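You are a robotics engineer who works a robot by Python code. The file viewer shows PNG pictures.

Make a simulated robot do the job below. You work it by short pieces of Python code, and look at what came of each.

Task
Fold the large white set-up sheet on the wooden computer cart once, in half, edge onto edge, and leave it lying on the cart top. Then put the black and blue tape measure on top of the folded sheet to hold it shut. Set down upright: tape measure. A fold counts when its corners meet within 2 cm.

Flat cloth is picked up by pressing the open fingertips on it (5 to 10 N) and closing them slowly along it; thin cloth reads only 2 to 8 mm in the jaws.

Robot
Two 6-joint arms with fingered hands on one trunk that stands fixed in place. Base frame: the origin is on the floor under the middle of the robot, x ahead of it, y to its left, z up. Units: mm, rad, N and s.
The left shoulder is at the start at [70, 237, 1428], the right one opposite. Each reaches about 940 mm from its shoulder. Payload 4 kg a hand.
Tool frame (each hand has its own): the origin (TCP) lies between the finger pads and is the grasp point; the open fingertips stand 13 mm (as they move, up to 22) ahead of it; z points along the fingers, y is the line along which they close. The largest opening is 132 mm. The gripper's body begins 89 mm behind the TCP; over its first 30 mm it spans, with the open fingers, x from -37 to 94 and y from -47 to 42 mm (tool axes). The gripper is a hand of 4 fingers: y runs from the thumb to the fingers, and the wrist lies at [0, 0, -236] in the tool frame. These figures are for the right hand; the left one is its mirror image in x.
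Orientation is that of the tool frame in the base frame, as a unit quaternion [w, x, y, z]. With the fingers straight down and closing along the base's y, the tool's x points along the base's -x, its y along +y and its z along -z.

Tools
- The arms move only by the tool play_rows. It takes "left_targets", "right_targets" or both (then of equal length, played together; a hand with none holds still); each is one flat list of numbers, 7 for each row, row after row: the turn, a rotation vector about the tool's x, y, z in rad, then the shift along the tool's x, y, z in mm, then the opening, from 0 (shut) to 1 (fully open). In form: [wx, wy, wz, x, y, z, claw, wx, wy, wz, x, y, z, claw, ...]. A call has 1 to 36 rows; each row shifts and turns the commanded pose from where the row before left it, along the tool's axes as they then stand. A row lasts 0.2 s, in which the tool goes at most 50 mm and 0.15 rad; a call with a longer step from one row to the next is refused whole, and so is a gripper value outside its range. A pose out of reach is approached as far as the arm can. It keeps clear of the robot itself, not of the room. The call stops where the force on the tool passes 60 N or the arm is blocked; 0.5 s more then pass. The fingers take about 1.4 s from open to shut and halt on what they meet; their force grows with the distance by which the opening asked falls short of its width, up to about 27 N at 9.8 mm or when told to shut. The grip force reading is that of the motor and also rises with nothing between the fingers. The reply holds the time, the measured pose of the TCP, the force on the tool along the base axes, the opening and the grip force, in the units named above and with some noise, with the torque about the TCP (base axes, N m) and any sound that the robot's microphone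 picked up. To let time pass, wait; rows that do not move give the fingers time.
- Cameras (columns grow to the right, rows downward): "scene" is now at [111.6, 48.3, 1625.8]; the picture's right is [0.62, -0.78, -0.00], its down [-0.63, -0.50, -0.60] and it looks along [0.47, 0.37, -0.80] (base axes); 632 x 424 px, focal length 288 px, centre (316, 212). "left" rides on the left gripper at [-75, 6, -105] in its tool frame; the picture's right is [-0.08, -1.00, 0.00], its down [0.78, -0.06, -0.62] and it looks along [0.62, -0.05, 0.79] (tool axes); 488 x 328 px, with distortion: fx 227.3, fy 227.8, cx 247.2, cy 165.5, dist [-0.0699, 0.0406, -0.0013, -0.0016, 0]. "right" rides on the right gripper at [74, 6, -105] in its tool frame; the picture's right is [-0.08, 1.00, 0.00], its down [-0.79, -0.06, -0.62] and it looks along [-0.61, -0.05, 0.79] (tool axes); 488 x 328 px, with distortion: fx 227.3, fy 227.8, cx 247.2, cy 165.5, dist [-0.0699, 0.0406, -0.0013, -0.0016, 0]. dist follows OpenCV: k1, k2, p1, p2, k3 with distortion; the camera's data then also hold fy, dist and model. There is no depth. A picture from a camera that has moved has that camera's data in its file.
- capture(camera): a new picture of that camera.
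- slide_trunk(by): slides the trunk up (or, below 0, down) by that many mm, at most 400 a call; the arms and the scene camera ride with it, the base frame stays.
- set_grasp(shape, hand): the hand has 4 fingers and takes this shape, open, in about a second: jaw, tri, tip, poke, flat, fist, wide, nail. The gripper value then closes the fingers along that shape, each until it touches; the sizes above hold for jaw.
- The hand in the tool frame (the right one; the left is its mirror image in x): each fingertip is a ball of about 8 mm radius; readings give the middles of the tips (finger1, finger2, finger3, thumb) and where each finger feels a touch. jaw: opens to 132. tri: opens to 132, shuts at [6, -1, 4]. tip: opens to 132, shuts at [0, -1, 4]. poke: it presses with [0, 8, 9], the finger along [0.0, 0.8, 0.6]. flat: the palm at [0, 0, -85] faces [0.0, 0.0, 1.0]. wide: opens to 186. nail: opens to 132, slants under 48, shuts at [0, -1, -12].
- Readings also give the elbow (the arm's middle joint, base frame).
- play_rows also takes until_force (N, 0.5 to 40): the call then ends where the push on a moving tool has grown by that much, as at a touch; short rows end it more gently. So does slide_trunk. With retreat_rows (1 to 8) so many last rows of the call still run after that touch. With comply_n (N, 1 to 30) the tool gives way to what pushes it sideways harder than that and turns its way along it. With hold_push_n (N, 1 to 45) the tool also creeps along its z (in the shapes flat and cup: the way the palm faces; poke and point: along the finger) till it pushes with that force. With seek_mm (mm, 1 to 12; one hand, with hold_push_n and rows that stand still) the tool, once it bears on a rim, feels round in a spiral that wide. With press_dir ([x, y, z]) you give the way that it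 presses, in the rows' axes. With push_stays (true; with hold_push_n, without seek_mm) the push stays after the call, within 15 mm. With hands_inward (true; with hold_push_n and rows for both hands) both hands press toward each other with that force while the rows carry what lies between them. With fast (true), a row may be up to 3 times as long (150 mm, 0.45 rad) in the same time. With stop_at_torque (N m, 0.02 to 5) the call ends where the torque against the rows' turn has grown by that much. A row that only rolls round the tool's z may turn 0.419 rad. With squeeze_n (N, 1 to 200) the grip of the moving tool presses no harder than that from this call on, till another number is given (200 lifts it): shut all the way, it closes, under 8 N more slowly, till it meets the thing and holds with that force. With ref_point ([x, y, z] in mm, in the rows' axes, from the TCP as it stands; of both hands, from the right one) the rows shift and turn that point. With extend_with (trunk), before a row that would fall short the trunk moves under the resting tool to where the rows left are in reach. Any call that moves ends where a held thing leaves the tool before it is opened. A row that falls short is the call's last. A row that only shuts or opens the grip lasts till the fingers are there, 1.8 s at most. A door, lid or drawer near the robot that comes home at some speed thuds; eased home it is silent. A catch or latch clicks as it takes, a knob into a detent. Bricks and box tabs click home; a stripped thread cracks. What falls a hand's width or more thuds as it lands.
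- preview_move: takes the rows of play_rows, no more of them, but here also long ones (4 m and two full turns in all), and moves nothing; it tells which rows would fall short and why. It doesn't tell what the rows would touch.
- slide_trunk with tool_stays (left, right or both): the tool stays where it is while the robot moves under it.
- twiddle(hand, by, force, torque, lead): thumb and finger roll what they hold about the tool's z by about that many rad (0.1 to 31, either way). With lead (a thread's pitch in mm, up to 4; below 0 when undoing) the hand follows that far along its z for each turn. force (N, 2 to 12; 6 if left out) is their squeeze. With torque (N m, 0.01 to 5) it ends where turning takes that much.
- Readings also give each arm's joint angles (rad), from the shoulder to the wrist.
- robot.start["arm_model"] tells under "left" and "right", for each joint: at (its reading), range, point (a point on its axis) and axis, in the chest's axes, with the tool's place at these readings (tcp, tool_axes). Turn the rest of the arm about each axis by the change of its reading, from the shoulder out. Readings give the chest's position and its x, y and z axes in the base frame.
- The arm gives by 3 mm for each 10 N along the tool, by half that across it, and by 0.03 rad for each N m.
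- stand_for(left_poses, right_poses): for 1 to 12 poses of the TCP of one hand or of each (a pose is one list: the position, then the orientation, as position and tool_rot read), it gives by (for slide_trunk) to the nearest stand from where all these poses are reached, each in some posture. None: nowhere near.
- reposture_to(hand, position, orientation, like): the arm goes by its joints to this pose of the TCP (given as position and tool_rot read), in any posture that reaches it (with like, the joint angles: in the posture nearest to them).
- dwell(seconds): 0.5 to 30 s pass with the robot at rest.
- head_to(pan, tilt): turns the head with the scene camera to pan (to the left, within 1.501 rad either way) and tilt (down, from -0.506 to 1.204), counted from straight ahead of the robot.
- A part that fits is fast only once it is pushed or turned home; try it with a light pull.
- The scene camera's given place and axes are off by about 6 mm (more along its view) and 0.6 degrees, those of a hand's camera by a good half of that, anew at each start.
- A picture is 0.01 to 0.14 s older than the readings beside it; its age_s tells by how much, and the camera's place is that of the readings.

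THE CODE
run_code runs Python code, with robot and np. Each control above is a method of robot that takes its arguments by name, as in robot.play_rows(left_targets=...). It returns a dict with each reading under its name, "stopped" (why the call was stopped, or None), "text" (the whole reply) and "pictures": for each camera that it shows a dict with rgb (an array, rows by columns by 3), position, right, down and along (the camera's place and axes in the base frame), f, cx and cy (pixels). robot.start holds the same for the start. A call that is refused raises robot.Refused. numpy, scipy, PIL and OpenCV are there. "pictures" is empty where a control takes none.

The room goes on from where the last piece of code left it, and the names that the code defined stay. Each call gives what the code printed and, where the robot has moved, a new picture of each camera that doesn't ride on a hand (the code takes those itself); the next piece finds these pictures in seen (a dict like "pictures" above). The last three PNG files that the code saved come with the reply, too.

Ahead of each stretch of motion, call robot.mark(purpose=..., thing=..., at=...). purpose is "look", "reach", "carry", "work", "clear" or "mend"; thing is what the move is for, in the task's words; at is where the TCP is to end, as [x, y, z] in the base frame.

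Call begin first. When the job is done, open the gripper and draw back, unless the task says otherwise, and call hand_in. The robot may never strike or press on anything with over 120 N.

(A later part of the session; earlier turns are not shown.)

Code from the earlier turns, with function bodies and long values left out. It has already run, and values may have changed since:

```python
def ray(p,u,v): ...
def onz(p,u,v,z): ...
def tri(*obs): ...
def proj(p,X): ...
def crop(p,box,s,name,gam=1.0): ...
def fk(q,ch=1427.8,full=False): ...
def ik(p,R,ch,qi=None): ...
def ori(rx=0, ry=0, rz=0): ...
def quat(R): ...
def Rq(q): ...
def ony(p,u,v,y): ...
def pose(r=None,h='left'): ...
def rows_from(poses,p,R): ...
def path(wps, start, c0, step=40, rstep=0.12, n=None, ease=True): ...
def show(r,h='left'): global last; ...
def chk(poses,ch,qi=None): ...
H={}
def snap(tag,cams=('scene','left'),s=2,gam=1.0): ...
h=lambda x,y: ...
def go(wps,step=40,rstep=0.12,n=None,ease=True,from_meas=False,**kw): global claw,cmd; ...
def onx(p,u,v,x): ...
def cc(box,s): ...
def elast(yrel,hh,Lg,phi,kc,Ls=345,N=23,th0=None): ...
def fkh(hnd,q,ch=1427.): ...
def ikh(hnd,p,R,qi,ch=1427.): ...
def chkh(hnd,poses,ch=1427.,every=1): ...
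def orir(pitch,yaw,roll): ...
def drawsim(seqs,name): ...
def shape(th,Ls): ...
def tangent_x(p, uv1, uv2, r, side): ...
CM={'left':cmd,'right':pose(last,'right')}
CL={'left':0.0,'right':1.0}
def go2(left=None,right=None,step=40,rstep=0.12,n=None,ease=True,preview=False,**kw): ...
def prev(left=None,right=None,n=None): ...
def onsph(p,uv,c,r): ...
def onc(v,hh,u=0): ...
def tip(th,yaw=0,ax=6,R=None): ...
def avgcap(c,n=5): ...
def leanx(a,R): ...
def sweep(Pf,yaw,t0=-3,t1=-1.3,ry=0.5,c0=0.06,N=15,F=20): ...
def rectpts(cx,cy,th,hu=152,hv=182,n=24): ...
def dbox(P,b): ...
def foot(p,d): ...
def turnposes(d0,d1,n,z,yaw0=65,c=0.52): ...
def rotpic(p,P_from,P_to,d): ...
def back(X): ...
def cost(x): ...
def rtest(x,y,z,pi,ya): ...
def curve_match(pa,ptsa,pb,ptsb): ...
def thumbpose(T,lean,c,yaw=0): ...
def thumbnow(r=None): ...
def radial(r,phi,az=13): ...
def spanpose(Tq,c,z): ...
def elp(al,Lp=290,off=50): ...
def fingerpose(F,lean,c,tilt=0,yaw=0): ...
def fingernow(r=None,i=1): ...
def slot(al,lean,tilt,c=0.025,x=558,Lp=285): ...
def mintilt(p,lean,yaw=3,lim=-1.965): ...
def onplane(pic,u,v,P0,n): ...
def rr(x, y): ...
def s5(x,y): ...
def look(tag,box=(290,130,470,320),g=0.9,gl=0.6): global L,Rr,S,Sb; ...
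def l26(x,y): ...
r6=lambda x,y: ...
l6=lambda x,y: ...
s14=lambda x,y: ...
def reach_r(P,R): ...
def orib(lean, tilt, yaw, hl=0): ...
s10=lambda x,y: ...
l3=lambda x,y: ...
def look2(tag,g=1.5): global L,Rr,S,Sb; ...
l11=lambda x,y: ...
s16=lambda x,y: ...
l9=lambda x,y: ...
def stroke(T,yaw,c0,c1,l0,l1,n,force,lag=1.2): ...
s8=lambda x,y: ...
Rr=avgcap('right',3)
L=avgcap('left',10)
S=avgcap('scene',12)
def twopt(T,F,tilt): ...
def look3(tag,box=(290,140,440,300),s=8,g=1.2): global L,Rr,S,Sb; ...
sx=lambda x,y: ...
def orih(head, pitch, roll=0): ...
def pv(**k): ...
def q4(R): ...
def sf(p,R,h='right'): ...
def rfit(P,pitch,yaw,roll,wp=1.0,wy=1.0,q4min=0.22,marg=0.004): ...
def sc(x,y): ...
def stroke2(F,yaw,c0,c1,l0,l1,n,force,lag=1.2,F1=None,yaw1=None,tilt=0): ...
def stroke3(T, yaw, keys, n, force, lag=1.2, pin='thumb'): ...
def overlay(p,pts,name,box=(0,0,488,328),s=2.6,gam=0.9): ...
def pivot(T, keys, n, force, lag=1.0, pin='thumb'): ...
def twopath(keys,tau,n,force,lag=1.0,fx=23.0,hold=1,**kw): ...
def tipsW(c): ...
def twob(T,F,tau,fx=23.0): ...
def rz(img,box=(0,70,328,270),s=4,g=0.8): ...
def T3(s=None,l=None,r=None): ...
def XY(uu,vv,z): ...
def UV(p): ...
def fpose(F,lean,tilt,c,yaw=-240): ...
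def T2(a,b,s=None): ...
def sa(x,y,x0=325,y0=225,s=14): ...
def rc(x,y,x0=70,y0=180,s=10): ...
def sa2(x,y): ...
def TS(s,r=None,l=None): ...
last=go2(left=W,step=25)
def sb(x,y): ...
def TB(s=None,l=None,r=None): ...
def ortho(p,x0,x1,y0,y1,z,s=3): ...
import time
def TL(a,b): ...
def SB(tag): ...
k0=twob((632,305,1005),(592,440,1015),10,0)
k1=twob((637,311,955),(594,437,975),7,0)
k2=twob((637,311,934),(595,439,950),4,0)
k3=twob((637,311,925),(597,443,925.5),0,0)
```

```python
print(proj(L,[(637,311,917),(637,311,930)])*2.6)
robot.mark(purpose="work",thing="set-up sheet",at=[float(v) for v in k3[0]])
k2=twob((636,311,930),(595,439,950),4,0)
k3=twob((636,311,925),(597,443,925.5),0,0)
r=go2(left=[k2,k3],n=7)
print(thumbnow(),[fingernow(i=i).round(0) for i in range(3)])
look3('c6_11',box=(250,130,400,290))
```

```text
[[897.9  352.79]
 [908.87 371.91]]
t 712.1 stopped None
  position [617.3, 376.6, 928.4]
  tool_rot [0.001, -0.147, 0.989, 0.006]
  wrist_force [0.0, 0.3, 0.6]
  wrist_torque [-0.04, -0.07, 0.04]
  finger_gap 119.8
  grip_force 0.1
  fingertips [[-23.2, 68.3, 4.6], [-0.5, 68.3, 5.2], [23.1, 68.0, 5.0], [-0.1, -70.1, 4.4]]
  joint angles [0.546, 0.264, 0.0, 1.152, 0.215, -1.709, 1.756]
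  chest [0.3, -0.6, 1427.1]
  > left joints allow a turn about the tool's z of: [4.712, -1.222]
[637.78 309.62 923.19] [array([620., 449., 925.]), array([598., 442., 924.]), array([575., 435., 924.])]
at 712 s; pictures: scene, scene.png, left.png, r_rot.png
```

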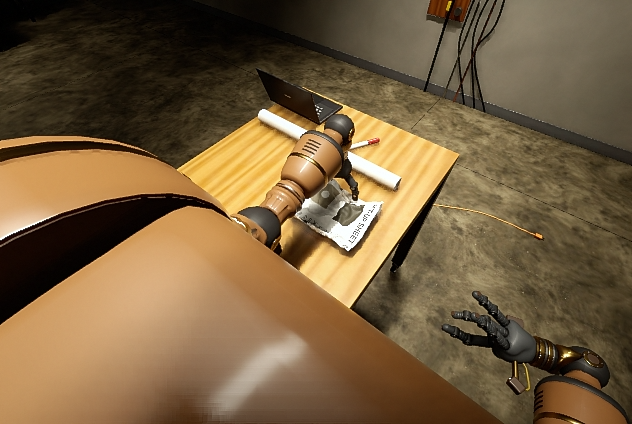

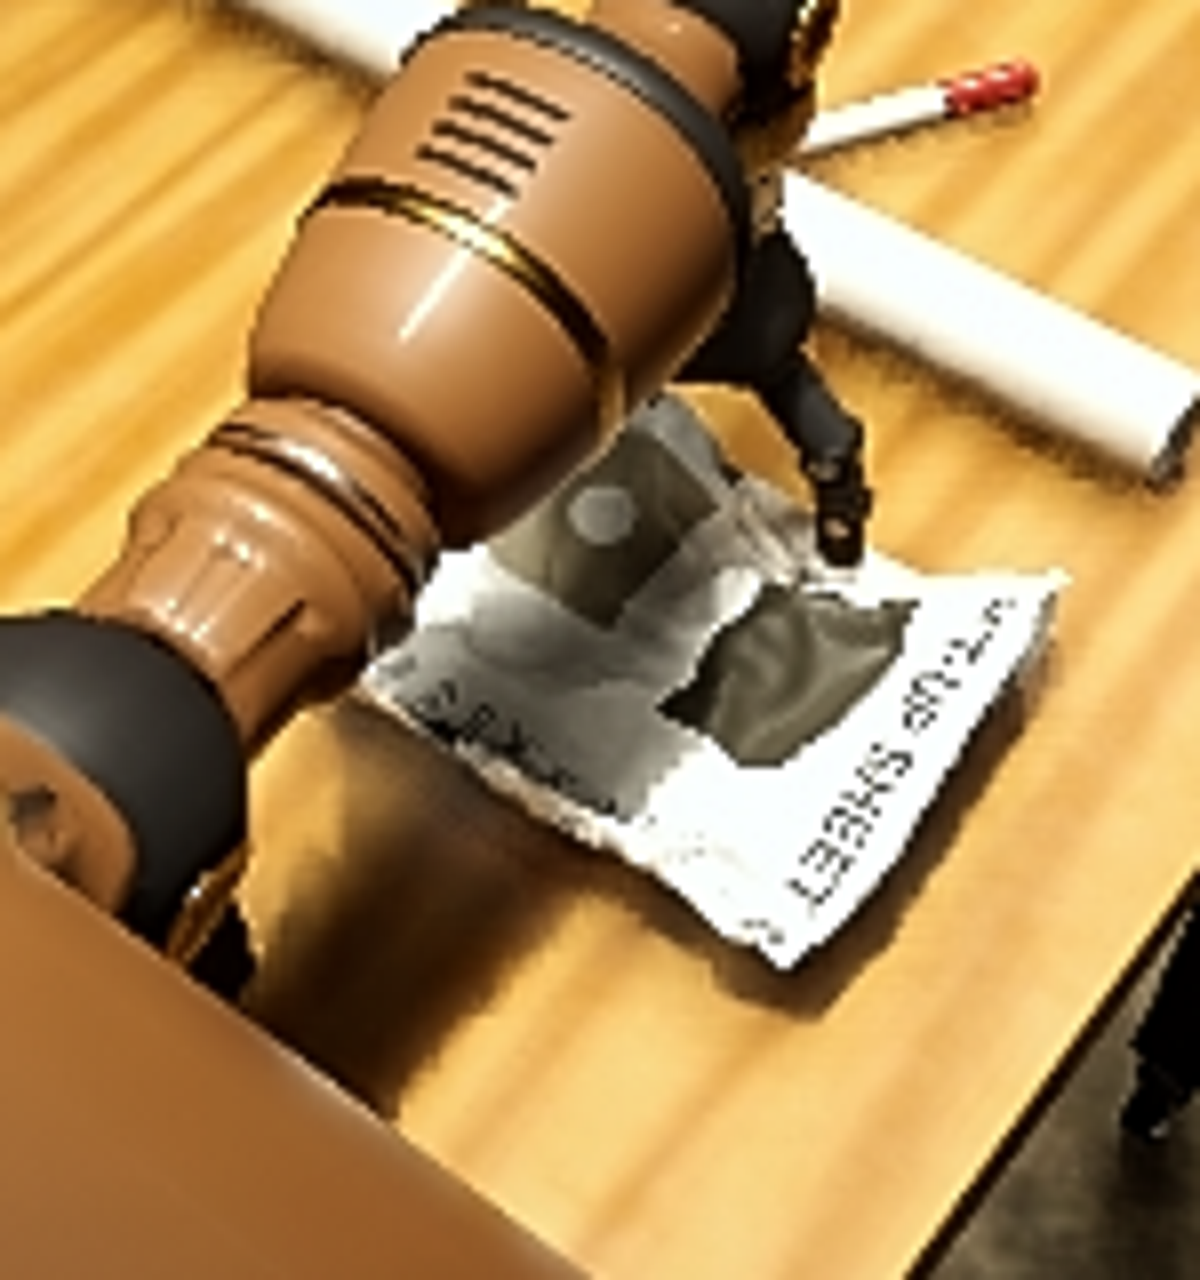

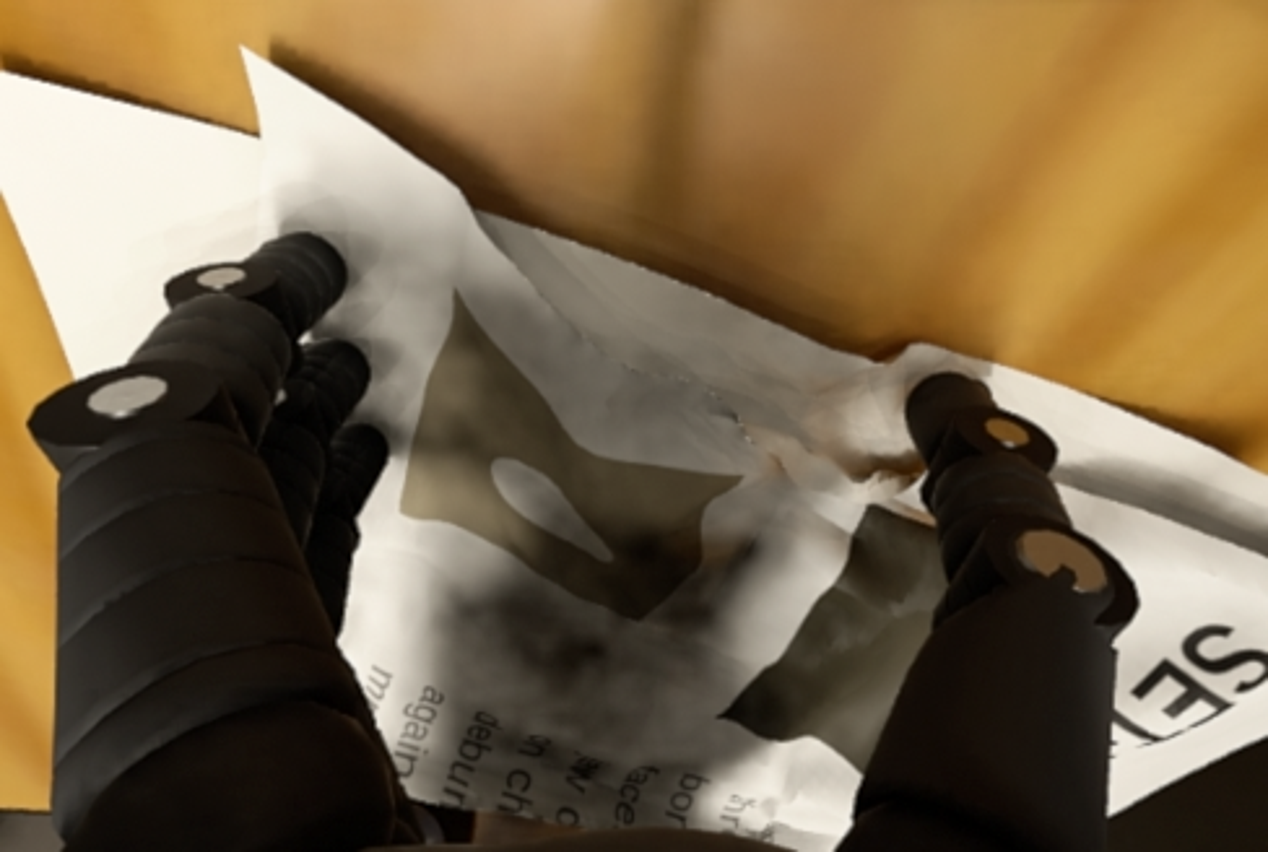

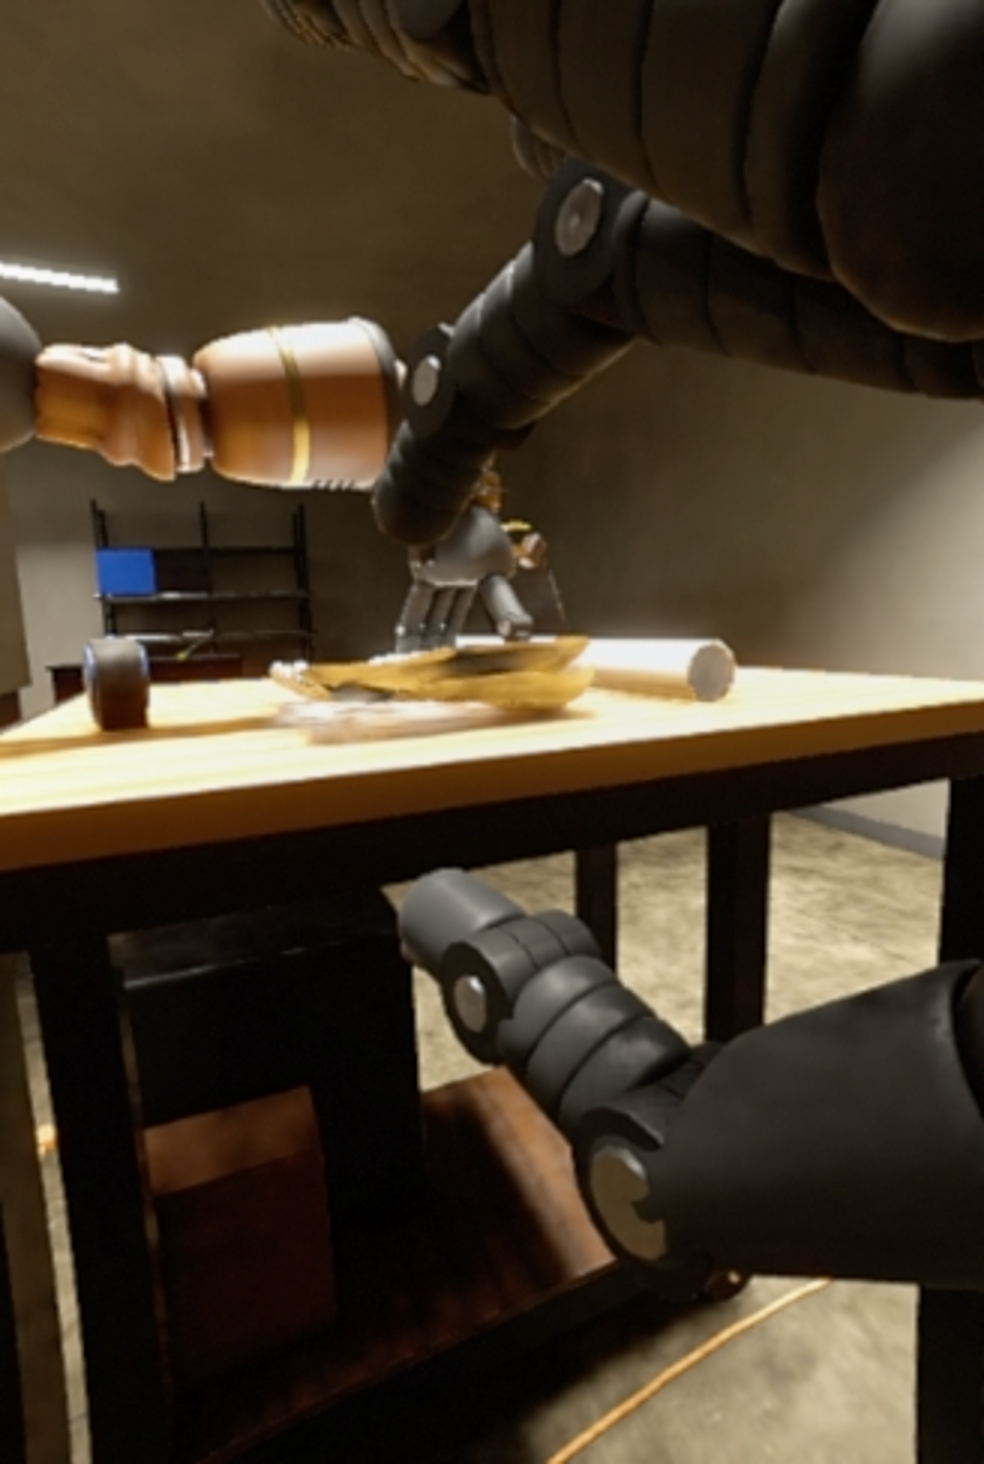

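```python
print(L['position'])
for nm,uv in dict(Afar=(241,45),Ae=(260,135),Ae2=(265,235),Bo=(0,71),Bo2=(255,133),Be=(0,195),Be2=(70,378),lrA=(456,287),lrB=(401,511),kink=(915,343)).items():
    print(nm,[onz(L,*l26(*uv),z).round(0)[:2].tolist() for z in (917,922,930,940)])
crop(avgcap('left',6),(0,0,244,200),6,'left.png',2.5)
```

```text
[ 686.2  402.6 1033.8]
Afar [[653.0, 465.0], [654.0, 462.0], [657.0, 458.0], [660.0, 453.0]]
Ae [[639.0, 462.0], [641.0, 460.0], [644.0, 456.0], [649.0, 450.0]]
Ae2 [[620.0, 461.0], [622.0, 459.0], [627.0, 455.0], [633.0, 450.0]]
Bo [[633.0, 503.0], [635.0, 498.0], [639.0, 492.0], [643.0, 483.0]]
Bo2 [[639.0, 463.0], [641.0, 460.0], [645.0, 456.0], [649.0, 451.0]]
Be [[609.0, 509.0], [612.0, 505.0], [617.0, 497.0], [624.0, 488.0]]
Be2 [[564.0, 507.0], [570.0, 502.0], [578.0, 495.0], [588.0, 486.0]]
lrA [[623.0, 422.0], [625.0, 422.0], [630.0, 420.0], [635.0, 419.0]]
lrB [[549.0, 425.0], [555.0, 424.0], [564.0, 422.0], [576.0, 421.0]]
kink [[648.0, 324.0], [649.0, 327.0], [652.0, 332.0], [655.0, 339.0]]
at 712 s; pictures: left.png
```

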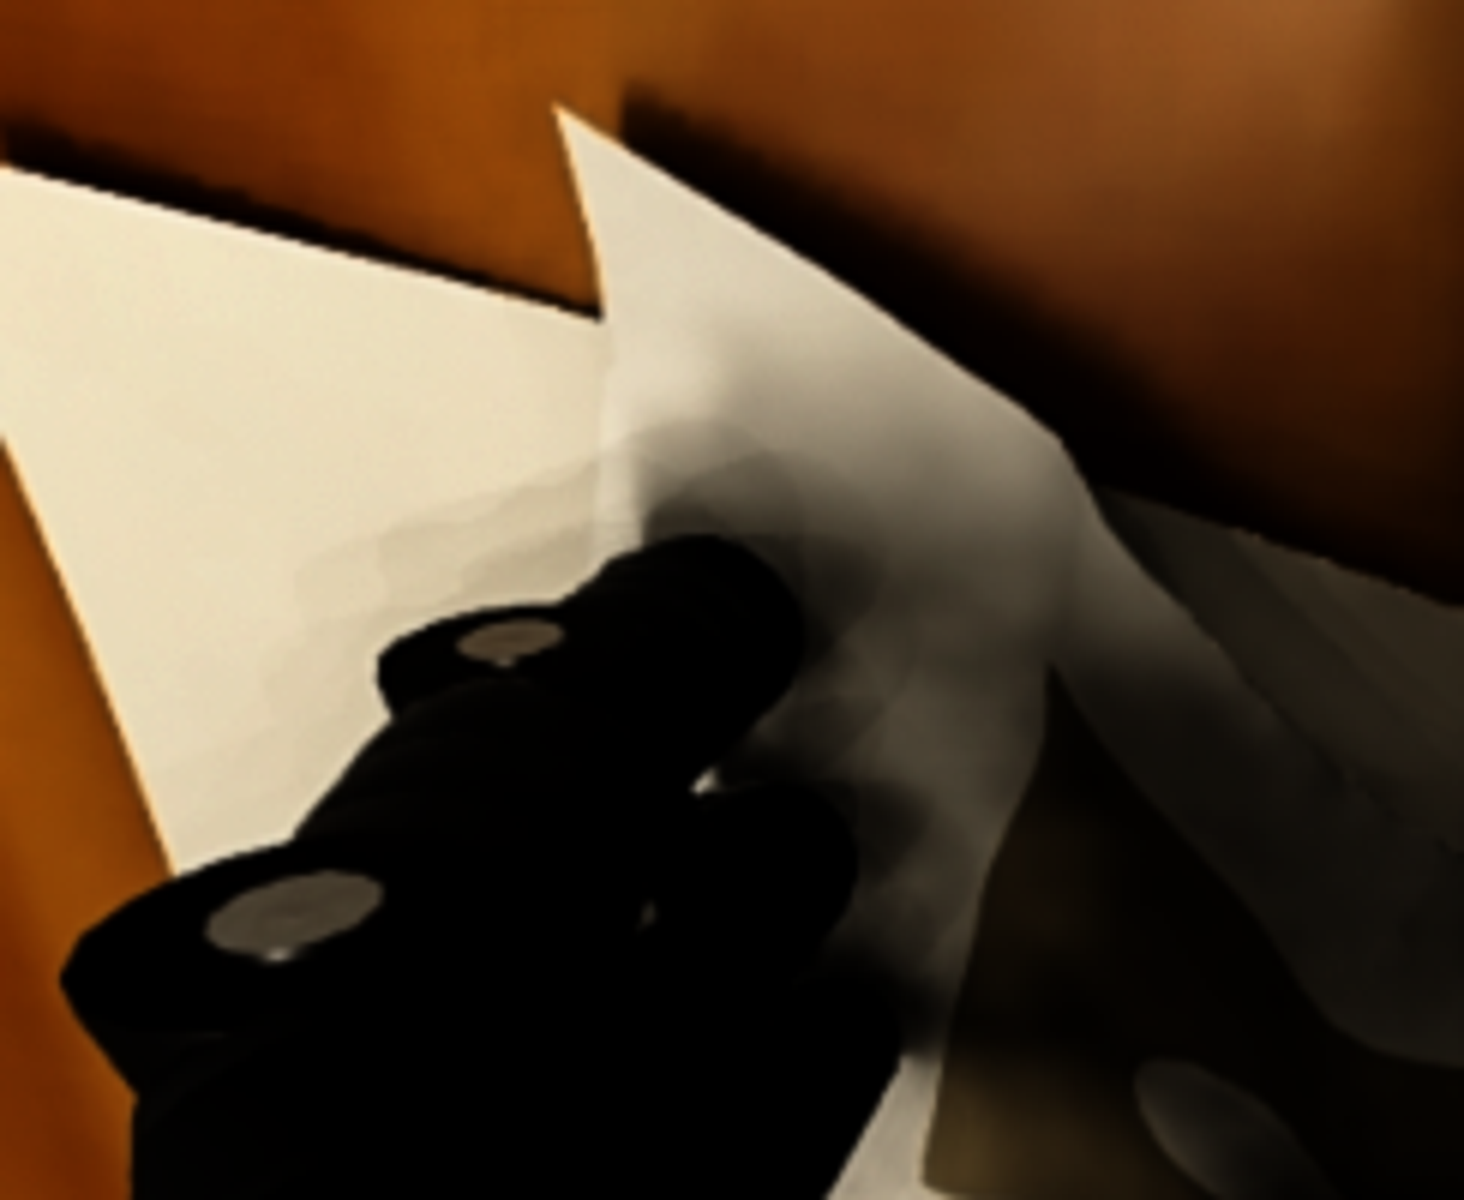

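```python
T=thumbnow();F=fingernow()
CM['left']=pose(last,'left')
w=twob((T[0],T[1],923.5),(F[0],F[1],923.5),0,0)
r=robot.play_rows(left_targets=rows_from([w,w,w],*CM['left']),hold_push_n=14);show(r)
CM['left']=pose(r,'left')
T=thumbnow();F=fingernow();print(T,F)
z=(T[2]+F[2])/2
T11=T.copy()
r=twopath([((T[0],T[1],z),(F[0],F[1],z)),((T[0],T[1],z),(F[0]-10,F[1]+29,z))],0,9,14,fx=0)
print(thumbnow(),[fingernow(i=i).round(0) for i in range(3)])
look3('c6_12',box=(250,130,400,290))
```

```text
t 713.2 stopped None
  position [617.6, 377.3, 927.6]
  tool_rot [0.001, -0.144, 0.99, 0.003]
  wrist_force [-0.7, 0.7, 13.3]
  wrist_torque [-0.26, -0.01, 0.03]
  finger_gap 120.9
  grip_force 0.0
  fingertips [[-23.4, 68.8, 5.4], [-0.2, 68.9, 4.5], [22.4, 69.2, 4.4], [0.5, -70.7, 2.9]]
  joint angles [0.553, 0.265, 0.0, 1.133, 0.22, -1.7, 1.747]
  chest [-1.2, -0.6, 1427.6]
  > left_touch: [-, -, -, [-0.1, -70.9, 12.4]]
  > left joints allow a turn about the tool's z of: [4.712, -1.222]
[637.27 309.41 924.3 ] [598.17 443.43 923.49]
t 716.4 stopped None
  position [613.3, 389.3, 923.6]
  tool_rot [0.002, -0.145, 0.989, 0.007]
  wrist_force [-0.2, -0.4, 16.3]
  wrist_torque [-0.03, 0.13, -0.01]
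  finger_gap 151.2
  grip_force 2.9
  fingertips [[-23.4, 79.9, 1.0], [-0.6, 79.3, 0.7], [22.7, 81.2, 0.7], [0.5, -83.1, -1.0]]
  joint angles [0.543, 0.286, 0.0, 1.127, 0.232, -1.684, 1.737]
  chest [-1.7, -1.7, 1427.8]
  > left_touch: [-, [-0.4, 80.2, 8.6], -, [0.3, -84.7, 6.9]]
  > left joints allow a turn about the tool's z of: [4.712, -1.222]
[636.67 309.55 923.49] [array([613., 473., 924.]), array([591., 465., 924.]), array([568., 461., 924.])]
at 717 s; pictures: scene, scene.png, left.png, r_rot.png
```

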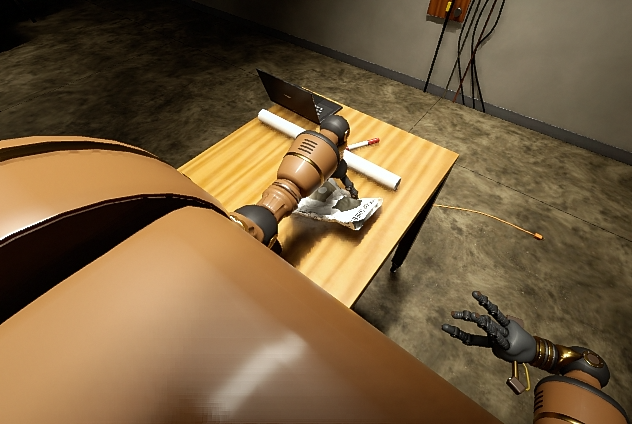

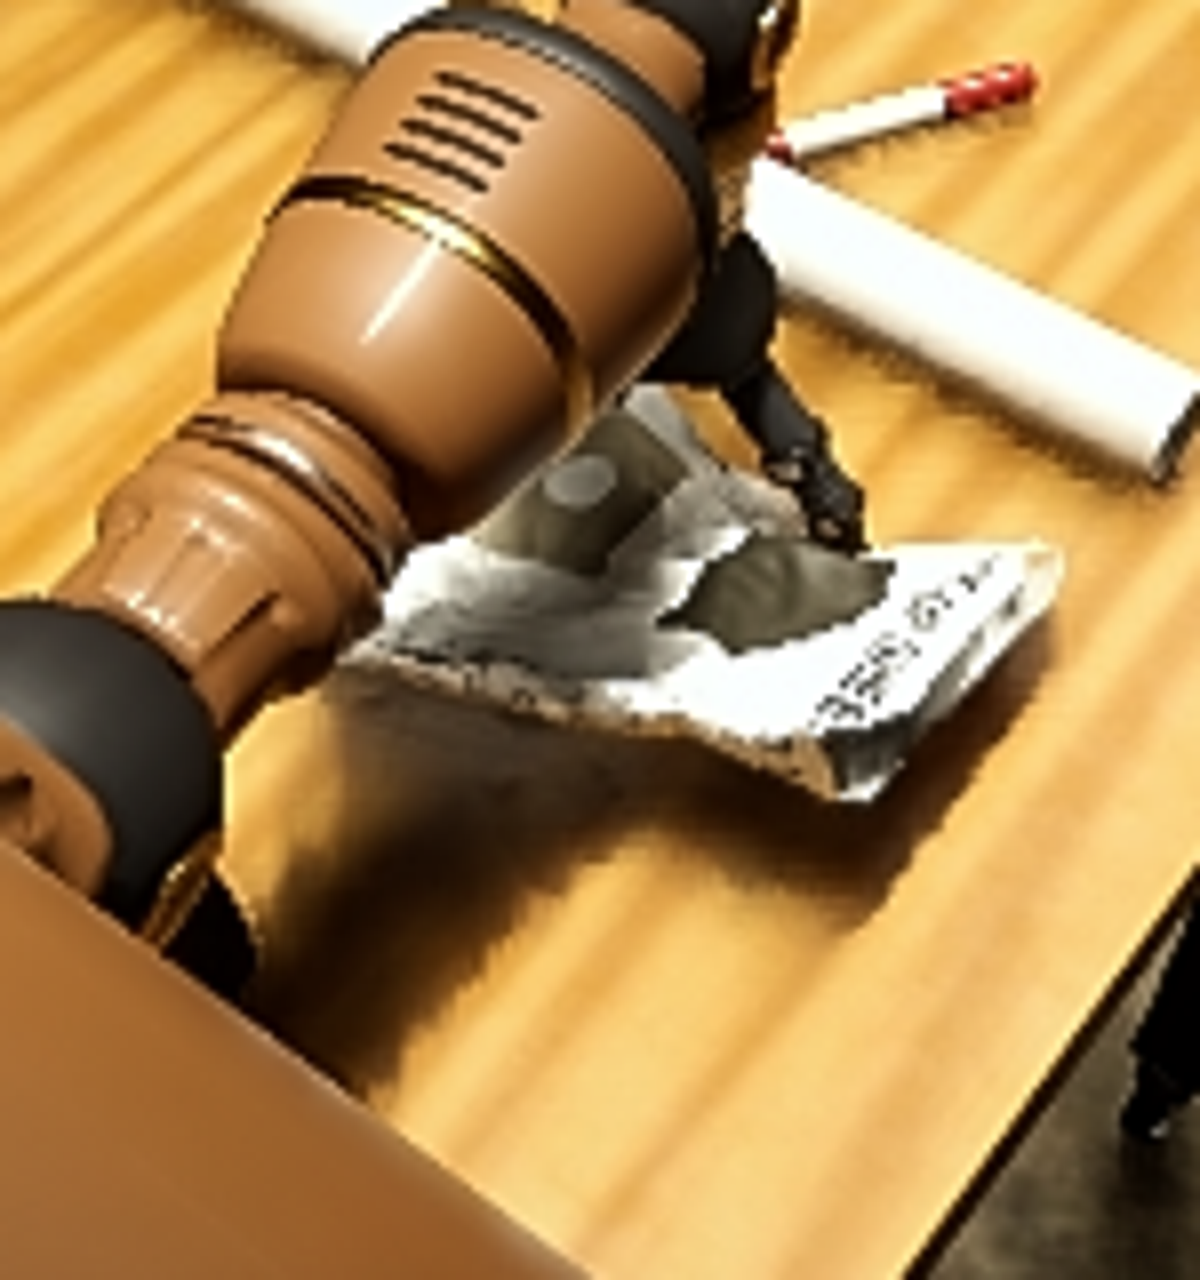

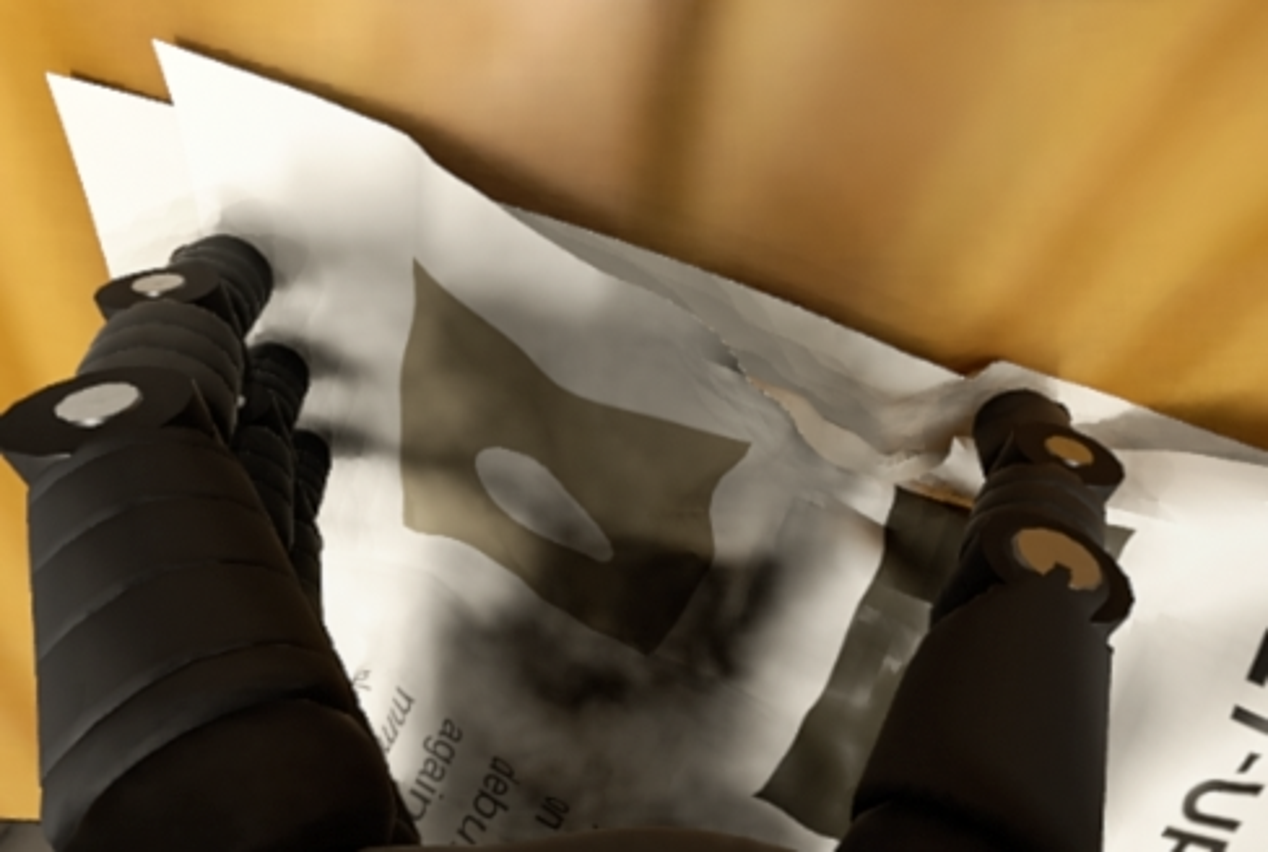

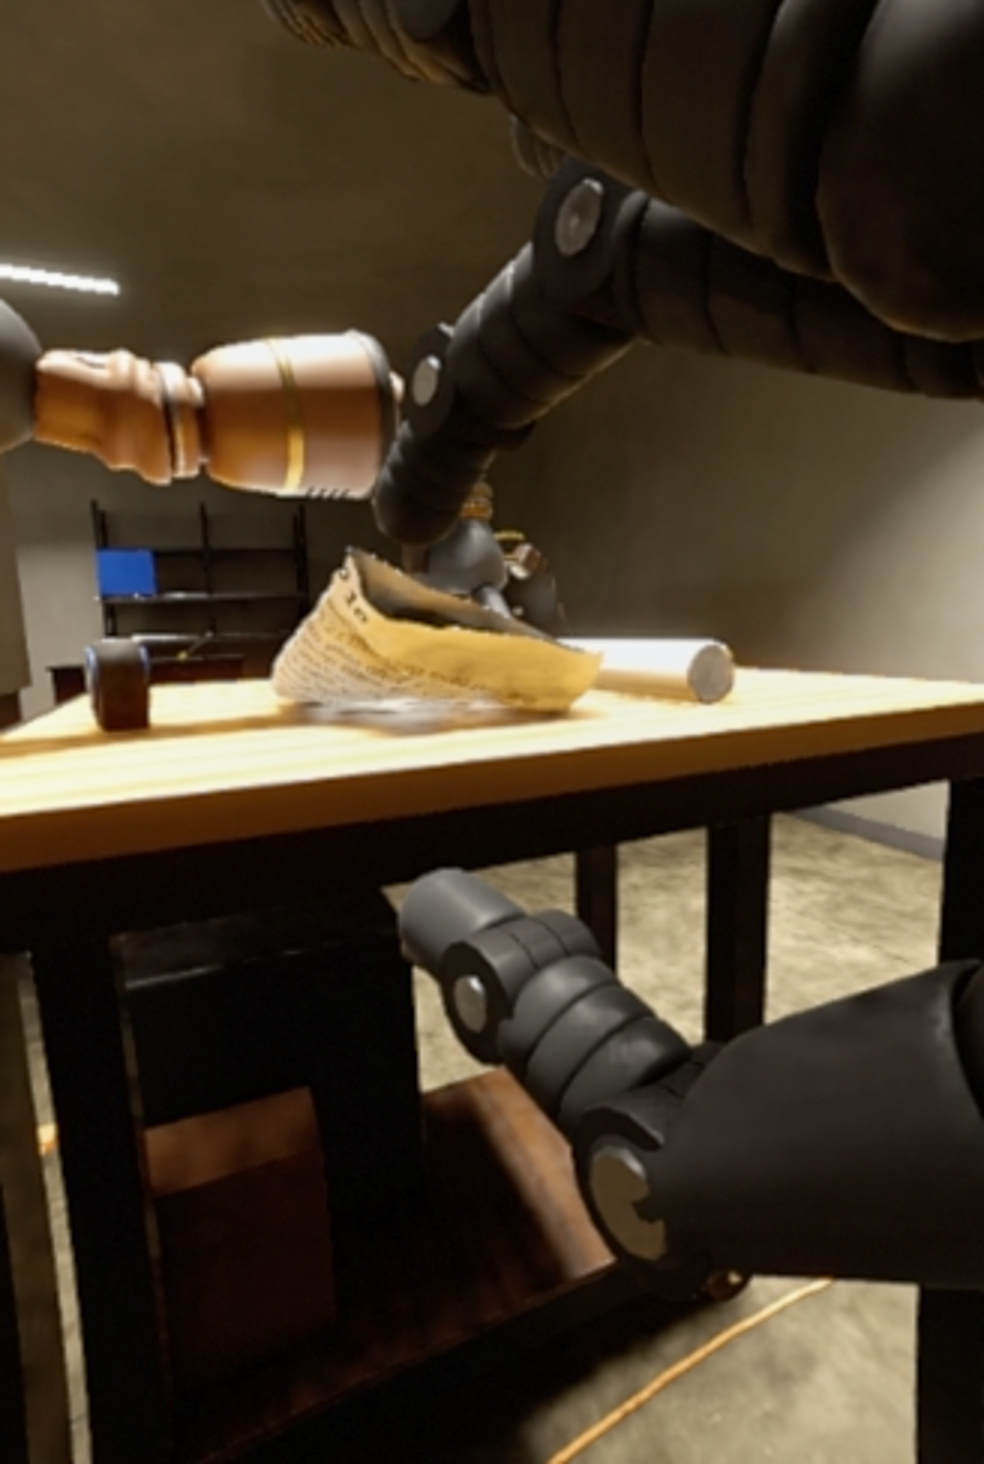

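```python
for nm,uv in dict(Afar=(153,39),Bfar=(46,72),kink=(1000,362),lrA=(414,257),lrB=(404,525)).items():
    print(nm,[onz(L,*l26(*uv),z).round(0)[:2].tolist() for z in (917,922,930)])
print('apex',TB(s=(818,737),r=(350,548)),'belly',TB(s=(862,800),r=(385,618)),'Bnear',TB(s=(1060,552),r=(603,652)))
for x in (440,500,560,620,680):
  out=[]
  for pitch in (5,20,35):
    best=None
    for y in range(120,300,10):
        a,q,e,v=rfit((x,y,935),pitch,0,-88,wp=3,wy=0.05)
        if e<2 and max(v[:3])<3 and abs(a[0]-pitch)<2: best=(y,a.tolist())
        else: break
    out.append(best)
  print(x,out)
```

```text
Afar [[647.0, 488.0], [649.0, 484.0], [651.0, 479.0]]
Bfar [[635.0, 504.0], [637.0, 500.0], [641.0, 494.0]]
kink [[649.0, 320.0], [651.0, 324.0], [653.0, 331.0]]
lrA [[626.0, 443.0], [628.0, 442.0], [632.0, 440.0]]
lrB [[547.0, 436.0], [553.0, 435.0], [563.0, 433.0]]
apex (array([ 481.,  231., 1035.]), array([0.7, 0.7])) belly (array([498., 219., 991.]), array([0.4, 0.4])) Bnear (array([656., 230., 963.]), array([1.4, 1.4]))
440 [(130, [5.0, 31.5]), None, None]
500 [(160, [5.0, 15.2]), (150, [19.8, 28.3]), None]
560 [(170, [5.0, 0.3]), (170, [20.0, 12.0]), (140, [35.0, 24.2])]
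620 [(160, [5.0, -14.2]), (170, [20.0, -3.1]), (160, [35.0, 5.6])]
680 [(140, [5.6, -29.8]), (160, [20.0, -19.1]), (160, [35.0, -12.6])]
at 717 s; pictures: none, as the robot has not moved
```

```python
print(last['left_elbow'],last['right_elbow'])
def rfit2(P,pitch,yaw,roll,ch,wp=3,wy=0.05):
    P=np.array(P,float)+[0,0,1427-ch]
    return rfit(P,pitch,yaw,roll,wp=wp,wy=wy)
for ch in (1457,1427,1377,1327):
  pl,Rl=pose(last,'left')
  q,e=ikh('left',pl,Rl,last['left_joint angles'],ch)
  print('ch',ch,'left q',q.round(2),round(e,1))
  for x in (480,520,560,600):
    out=[]
    for pitch in (0,12,25):
        best=None
        for y in range(130,300,10):
            a,q,e,v=rfit2((x,y,935),pitch,0,-88,ch)
            if e<2 and max(v[:3])<3 and abs(a[0]-pitch)<2: best=(y,a.tolist())
            else: break
        out.append(best)
    print('  ',x,out)
```

```text
[273.4, 337.4, 1147.8] [175.0, -281.0, 1085.8]
ch 1457 left q [ 0.54  0.27  0.    1.05  0.22 -1.6   1.73] 0.0
   480 [(150, [0.1, 8.3]), (150, [12.0, 20.3]), (130, [25.0, 33.5])]
   520 [(150, [-0.2, -1.6]), (160, [12.0, 10.1]), (150, [25.0, 21.5])]
   560 [(150, [0.8, -10.4]), (160, [12.0, 0.2]), (160, [25.0, 10.5])]
   600 [(140, [1.1, -20.2]), (160, [12.0, -9.8]), (160, [25.0, -0.0])]
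ch 1427 left q [ 0.54  0.28  0.    1.14  0.23 -1.69  1.74] 0.0
   480 [(150, [-0.0, 15.9]), (150, [12.0, 26.7]), None]
   520 [(160, [-0.0, 5.8]), (160, [12.0, 16.3]), (150, [25.0, 27.3])]
Traceback (most recent call last):
  File "code216", line 8, in rfit
    s=least_squares(f,x0,diff_step=1e-3,x_scale=5)
  File "code216", line 4, in f
    q,e=ikh('right',P,orir(x[0],x[1],roll),[0.6,-0.22,0,0.4,1.3,-1.8,-2.0])
        ~~~^^^^^^^^^^^^^^^^^^^^^^^^^^^^^^^^^^^^^^^^^^^^^^^^^^^^^^^^^^^^^^^^
  File "code23", line 19, in ikh
    s=least_squares(f,np.clip(qi[IDX],g[IDX,0]+1e-4,g[IDX,1]-1e-4),bounds=(g[IDX,0],g[IDX,1]))
  File "code23", line 18, in f
    return np.r_[pp-p,200*Rot.from_matrix(RR@R.T).as_rotvec()]
                          ~~~~~~~~~~~~~~~^^^^^^^^
<run_path>.BrokenOff: this piece has run for an hour
at 717 s; pictures: none, as the robot has not moved
```

```python
t0=time.time()
q,e=ikh('right',np.array([520,160,935.]),orir(12,16,-88),[0.6,-0.22,0,0.4,1.3,-1.8,-2.0]);print(q.round(2),e,time.time()-t0)
look3('c6_13',box=(250,130,400,290))
```

```text
[ 0.7  -0.25  0.    0.32  1.16 -1.47 -2.05] 1.8359687424910365e-11 0.060309410095214844
at 717 s; pictures: scene.png, left.png, r_rot.png
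```

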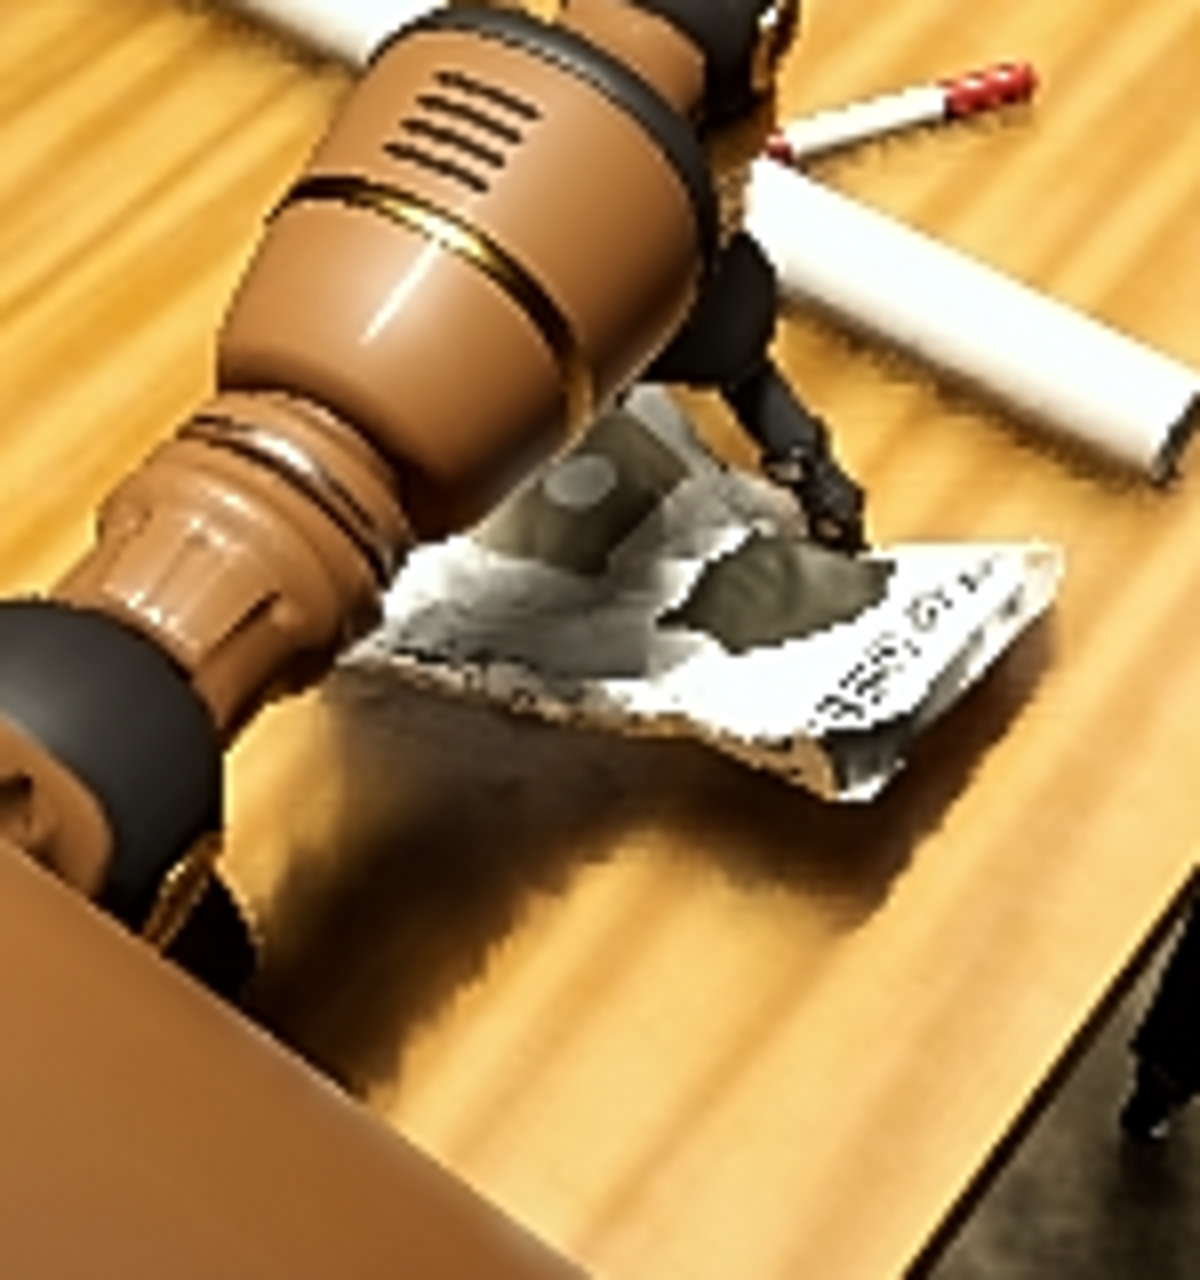

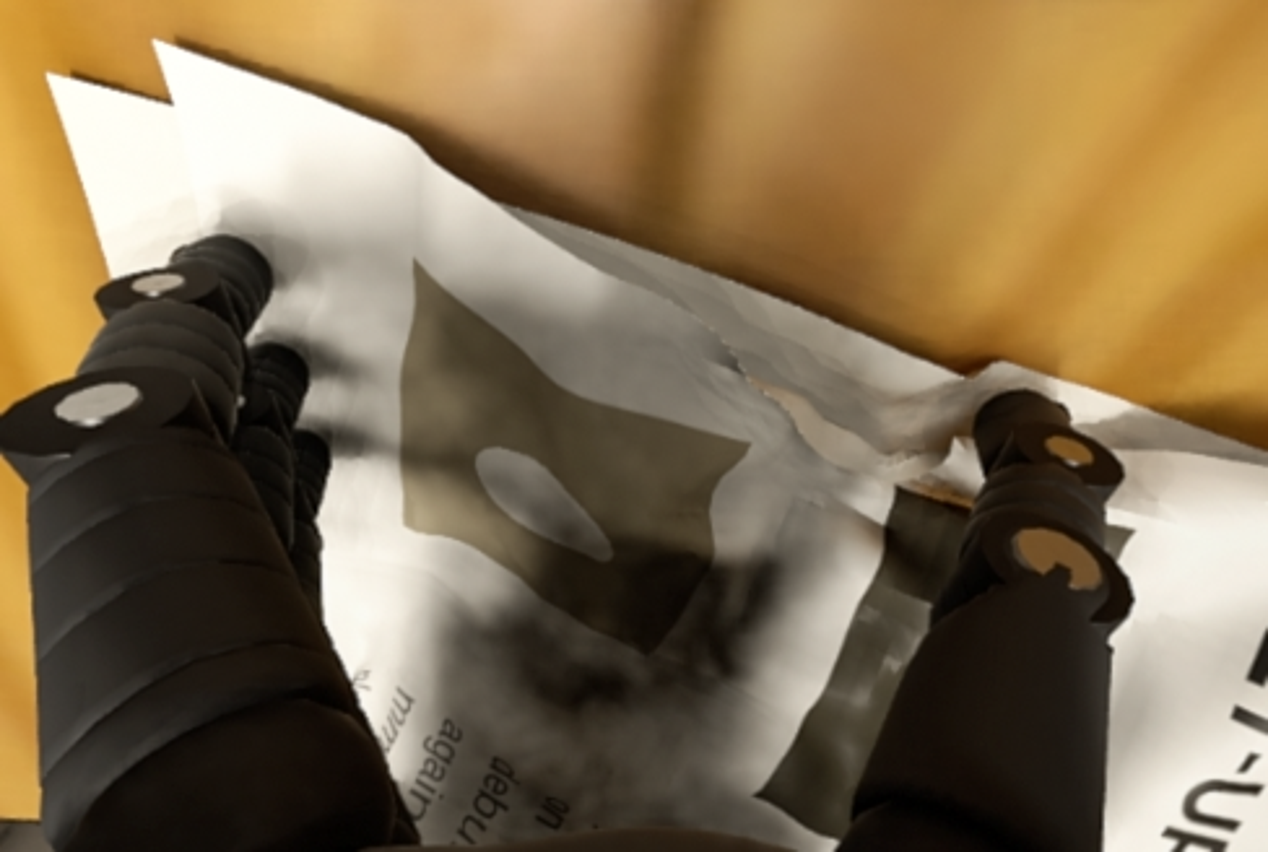

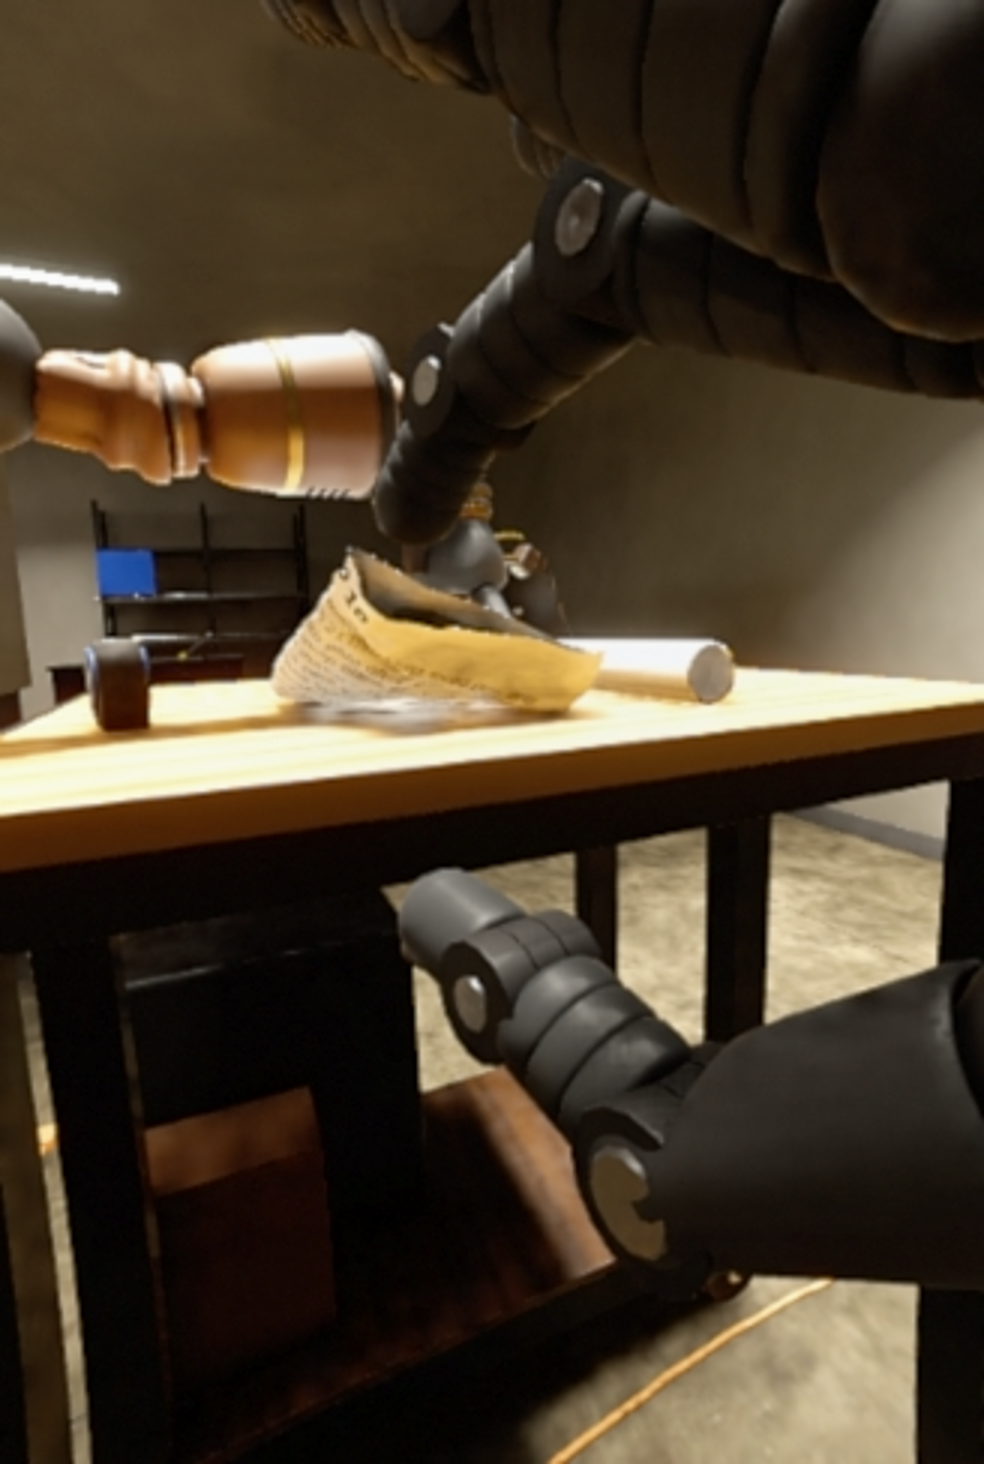

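```python
def TT(tag,s=None,l=None,r=None):
    o=[]
    if s:o.append((SB(tag),*sb(*s)))
    if l:o.append((H[tag+'l'],*l26(*l)))
    if r:o.append((H[tag+'r'],*rr(*r)))
    X,e=tri(*o);return X.round(0),np.round(e,1)
A=dict(lrC=TT('c6_11',(720,505),(742,477)),lrD=TT('c6_11',(612,630),(642,620)),drA=TT('c6_11',(762,588),(868,504)),drB=TT('c6_11',(662,712),(720,716)))
B=dict(lrC=TT('c6_12',(695,470),(750,443)),lrD=TT('c6_12',(600,578),(650,655)),drA=TT('c6_12',(752,535),(896,485)),drB=TT('c6_12',(660,625),(756,796)),drC=TT('c6_12',(897,563),(1133,528)))
for k in B: print(k,A.get(k),B[k])
lrA=np.array([628,442,921.]);lrB=np.array([555,435,924.])
print('drB-lrA',np.linalg.norm(B['drB'][0]-lrA),166.5,'lrD-lrA',np.linalg.norm(B['lrD'][0]-lrA),114,'drB-lrB',np.linalg.norm(B['drB'][0]-lrB),131,'drA-lrA',np.linalg.norm(B['drA'][0]-lrA),128)
crop(S,(340,185,392,237),20,'scene.png',4)
rz(Rr,(85,175,210,245),10,1.2).save('r_rot.png')
```

```text
lrC (array([613., 354., 939.]), array([1.2, 1.2])) (array([622., 372., 938.]), array([1.3, 1.3]))
lrD (array([543., 352., 930.]), array([2.8, 2.8])) (array([552., 366., 943.]), array([1.6, 1.6]))
drA (array([603., 318., 926.]), array([7.5, 7.5])) (array([617., 336., 931.]), array([4.8, 4.8]))
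drB (array([517., 312., 940.]), array([0.7, 0.7])) (array([533., 326., 965.]), array([0.2, 0.2]))
drC None (array([632., 283., 939.]), array([1.8, 1.8]))
drB-lrA 156.259399717265 166.5 lrD-lrA 109.70870521521982 114 drB-lrB 118.51582172857766 131 drA-lrA 107.03737664946763 128
at 717 s; pictures: scene.png, r_rot.png
```

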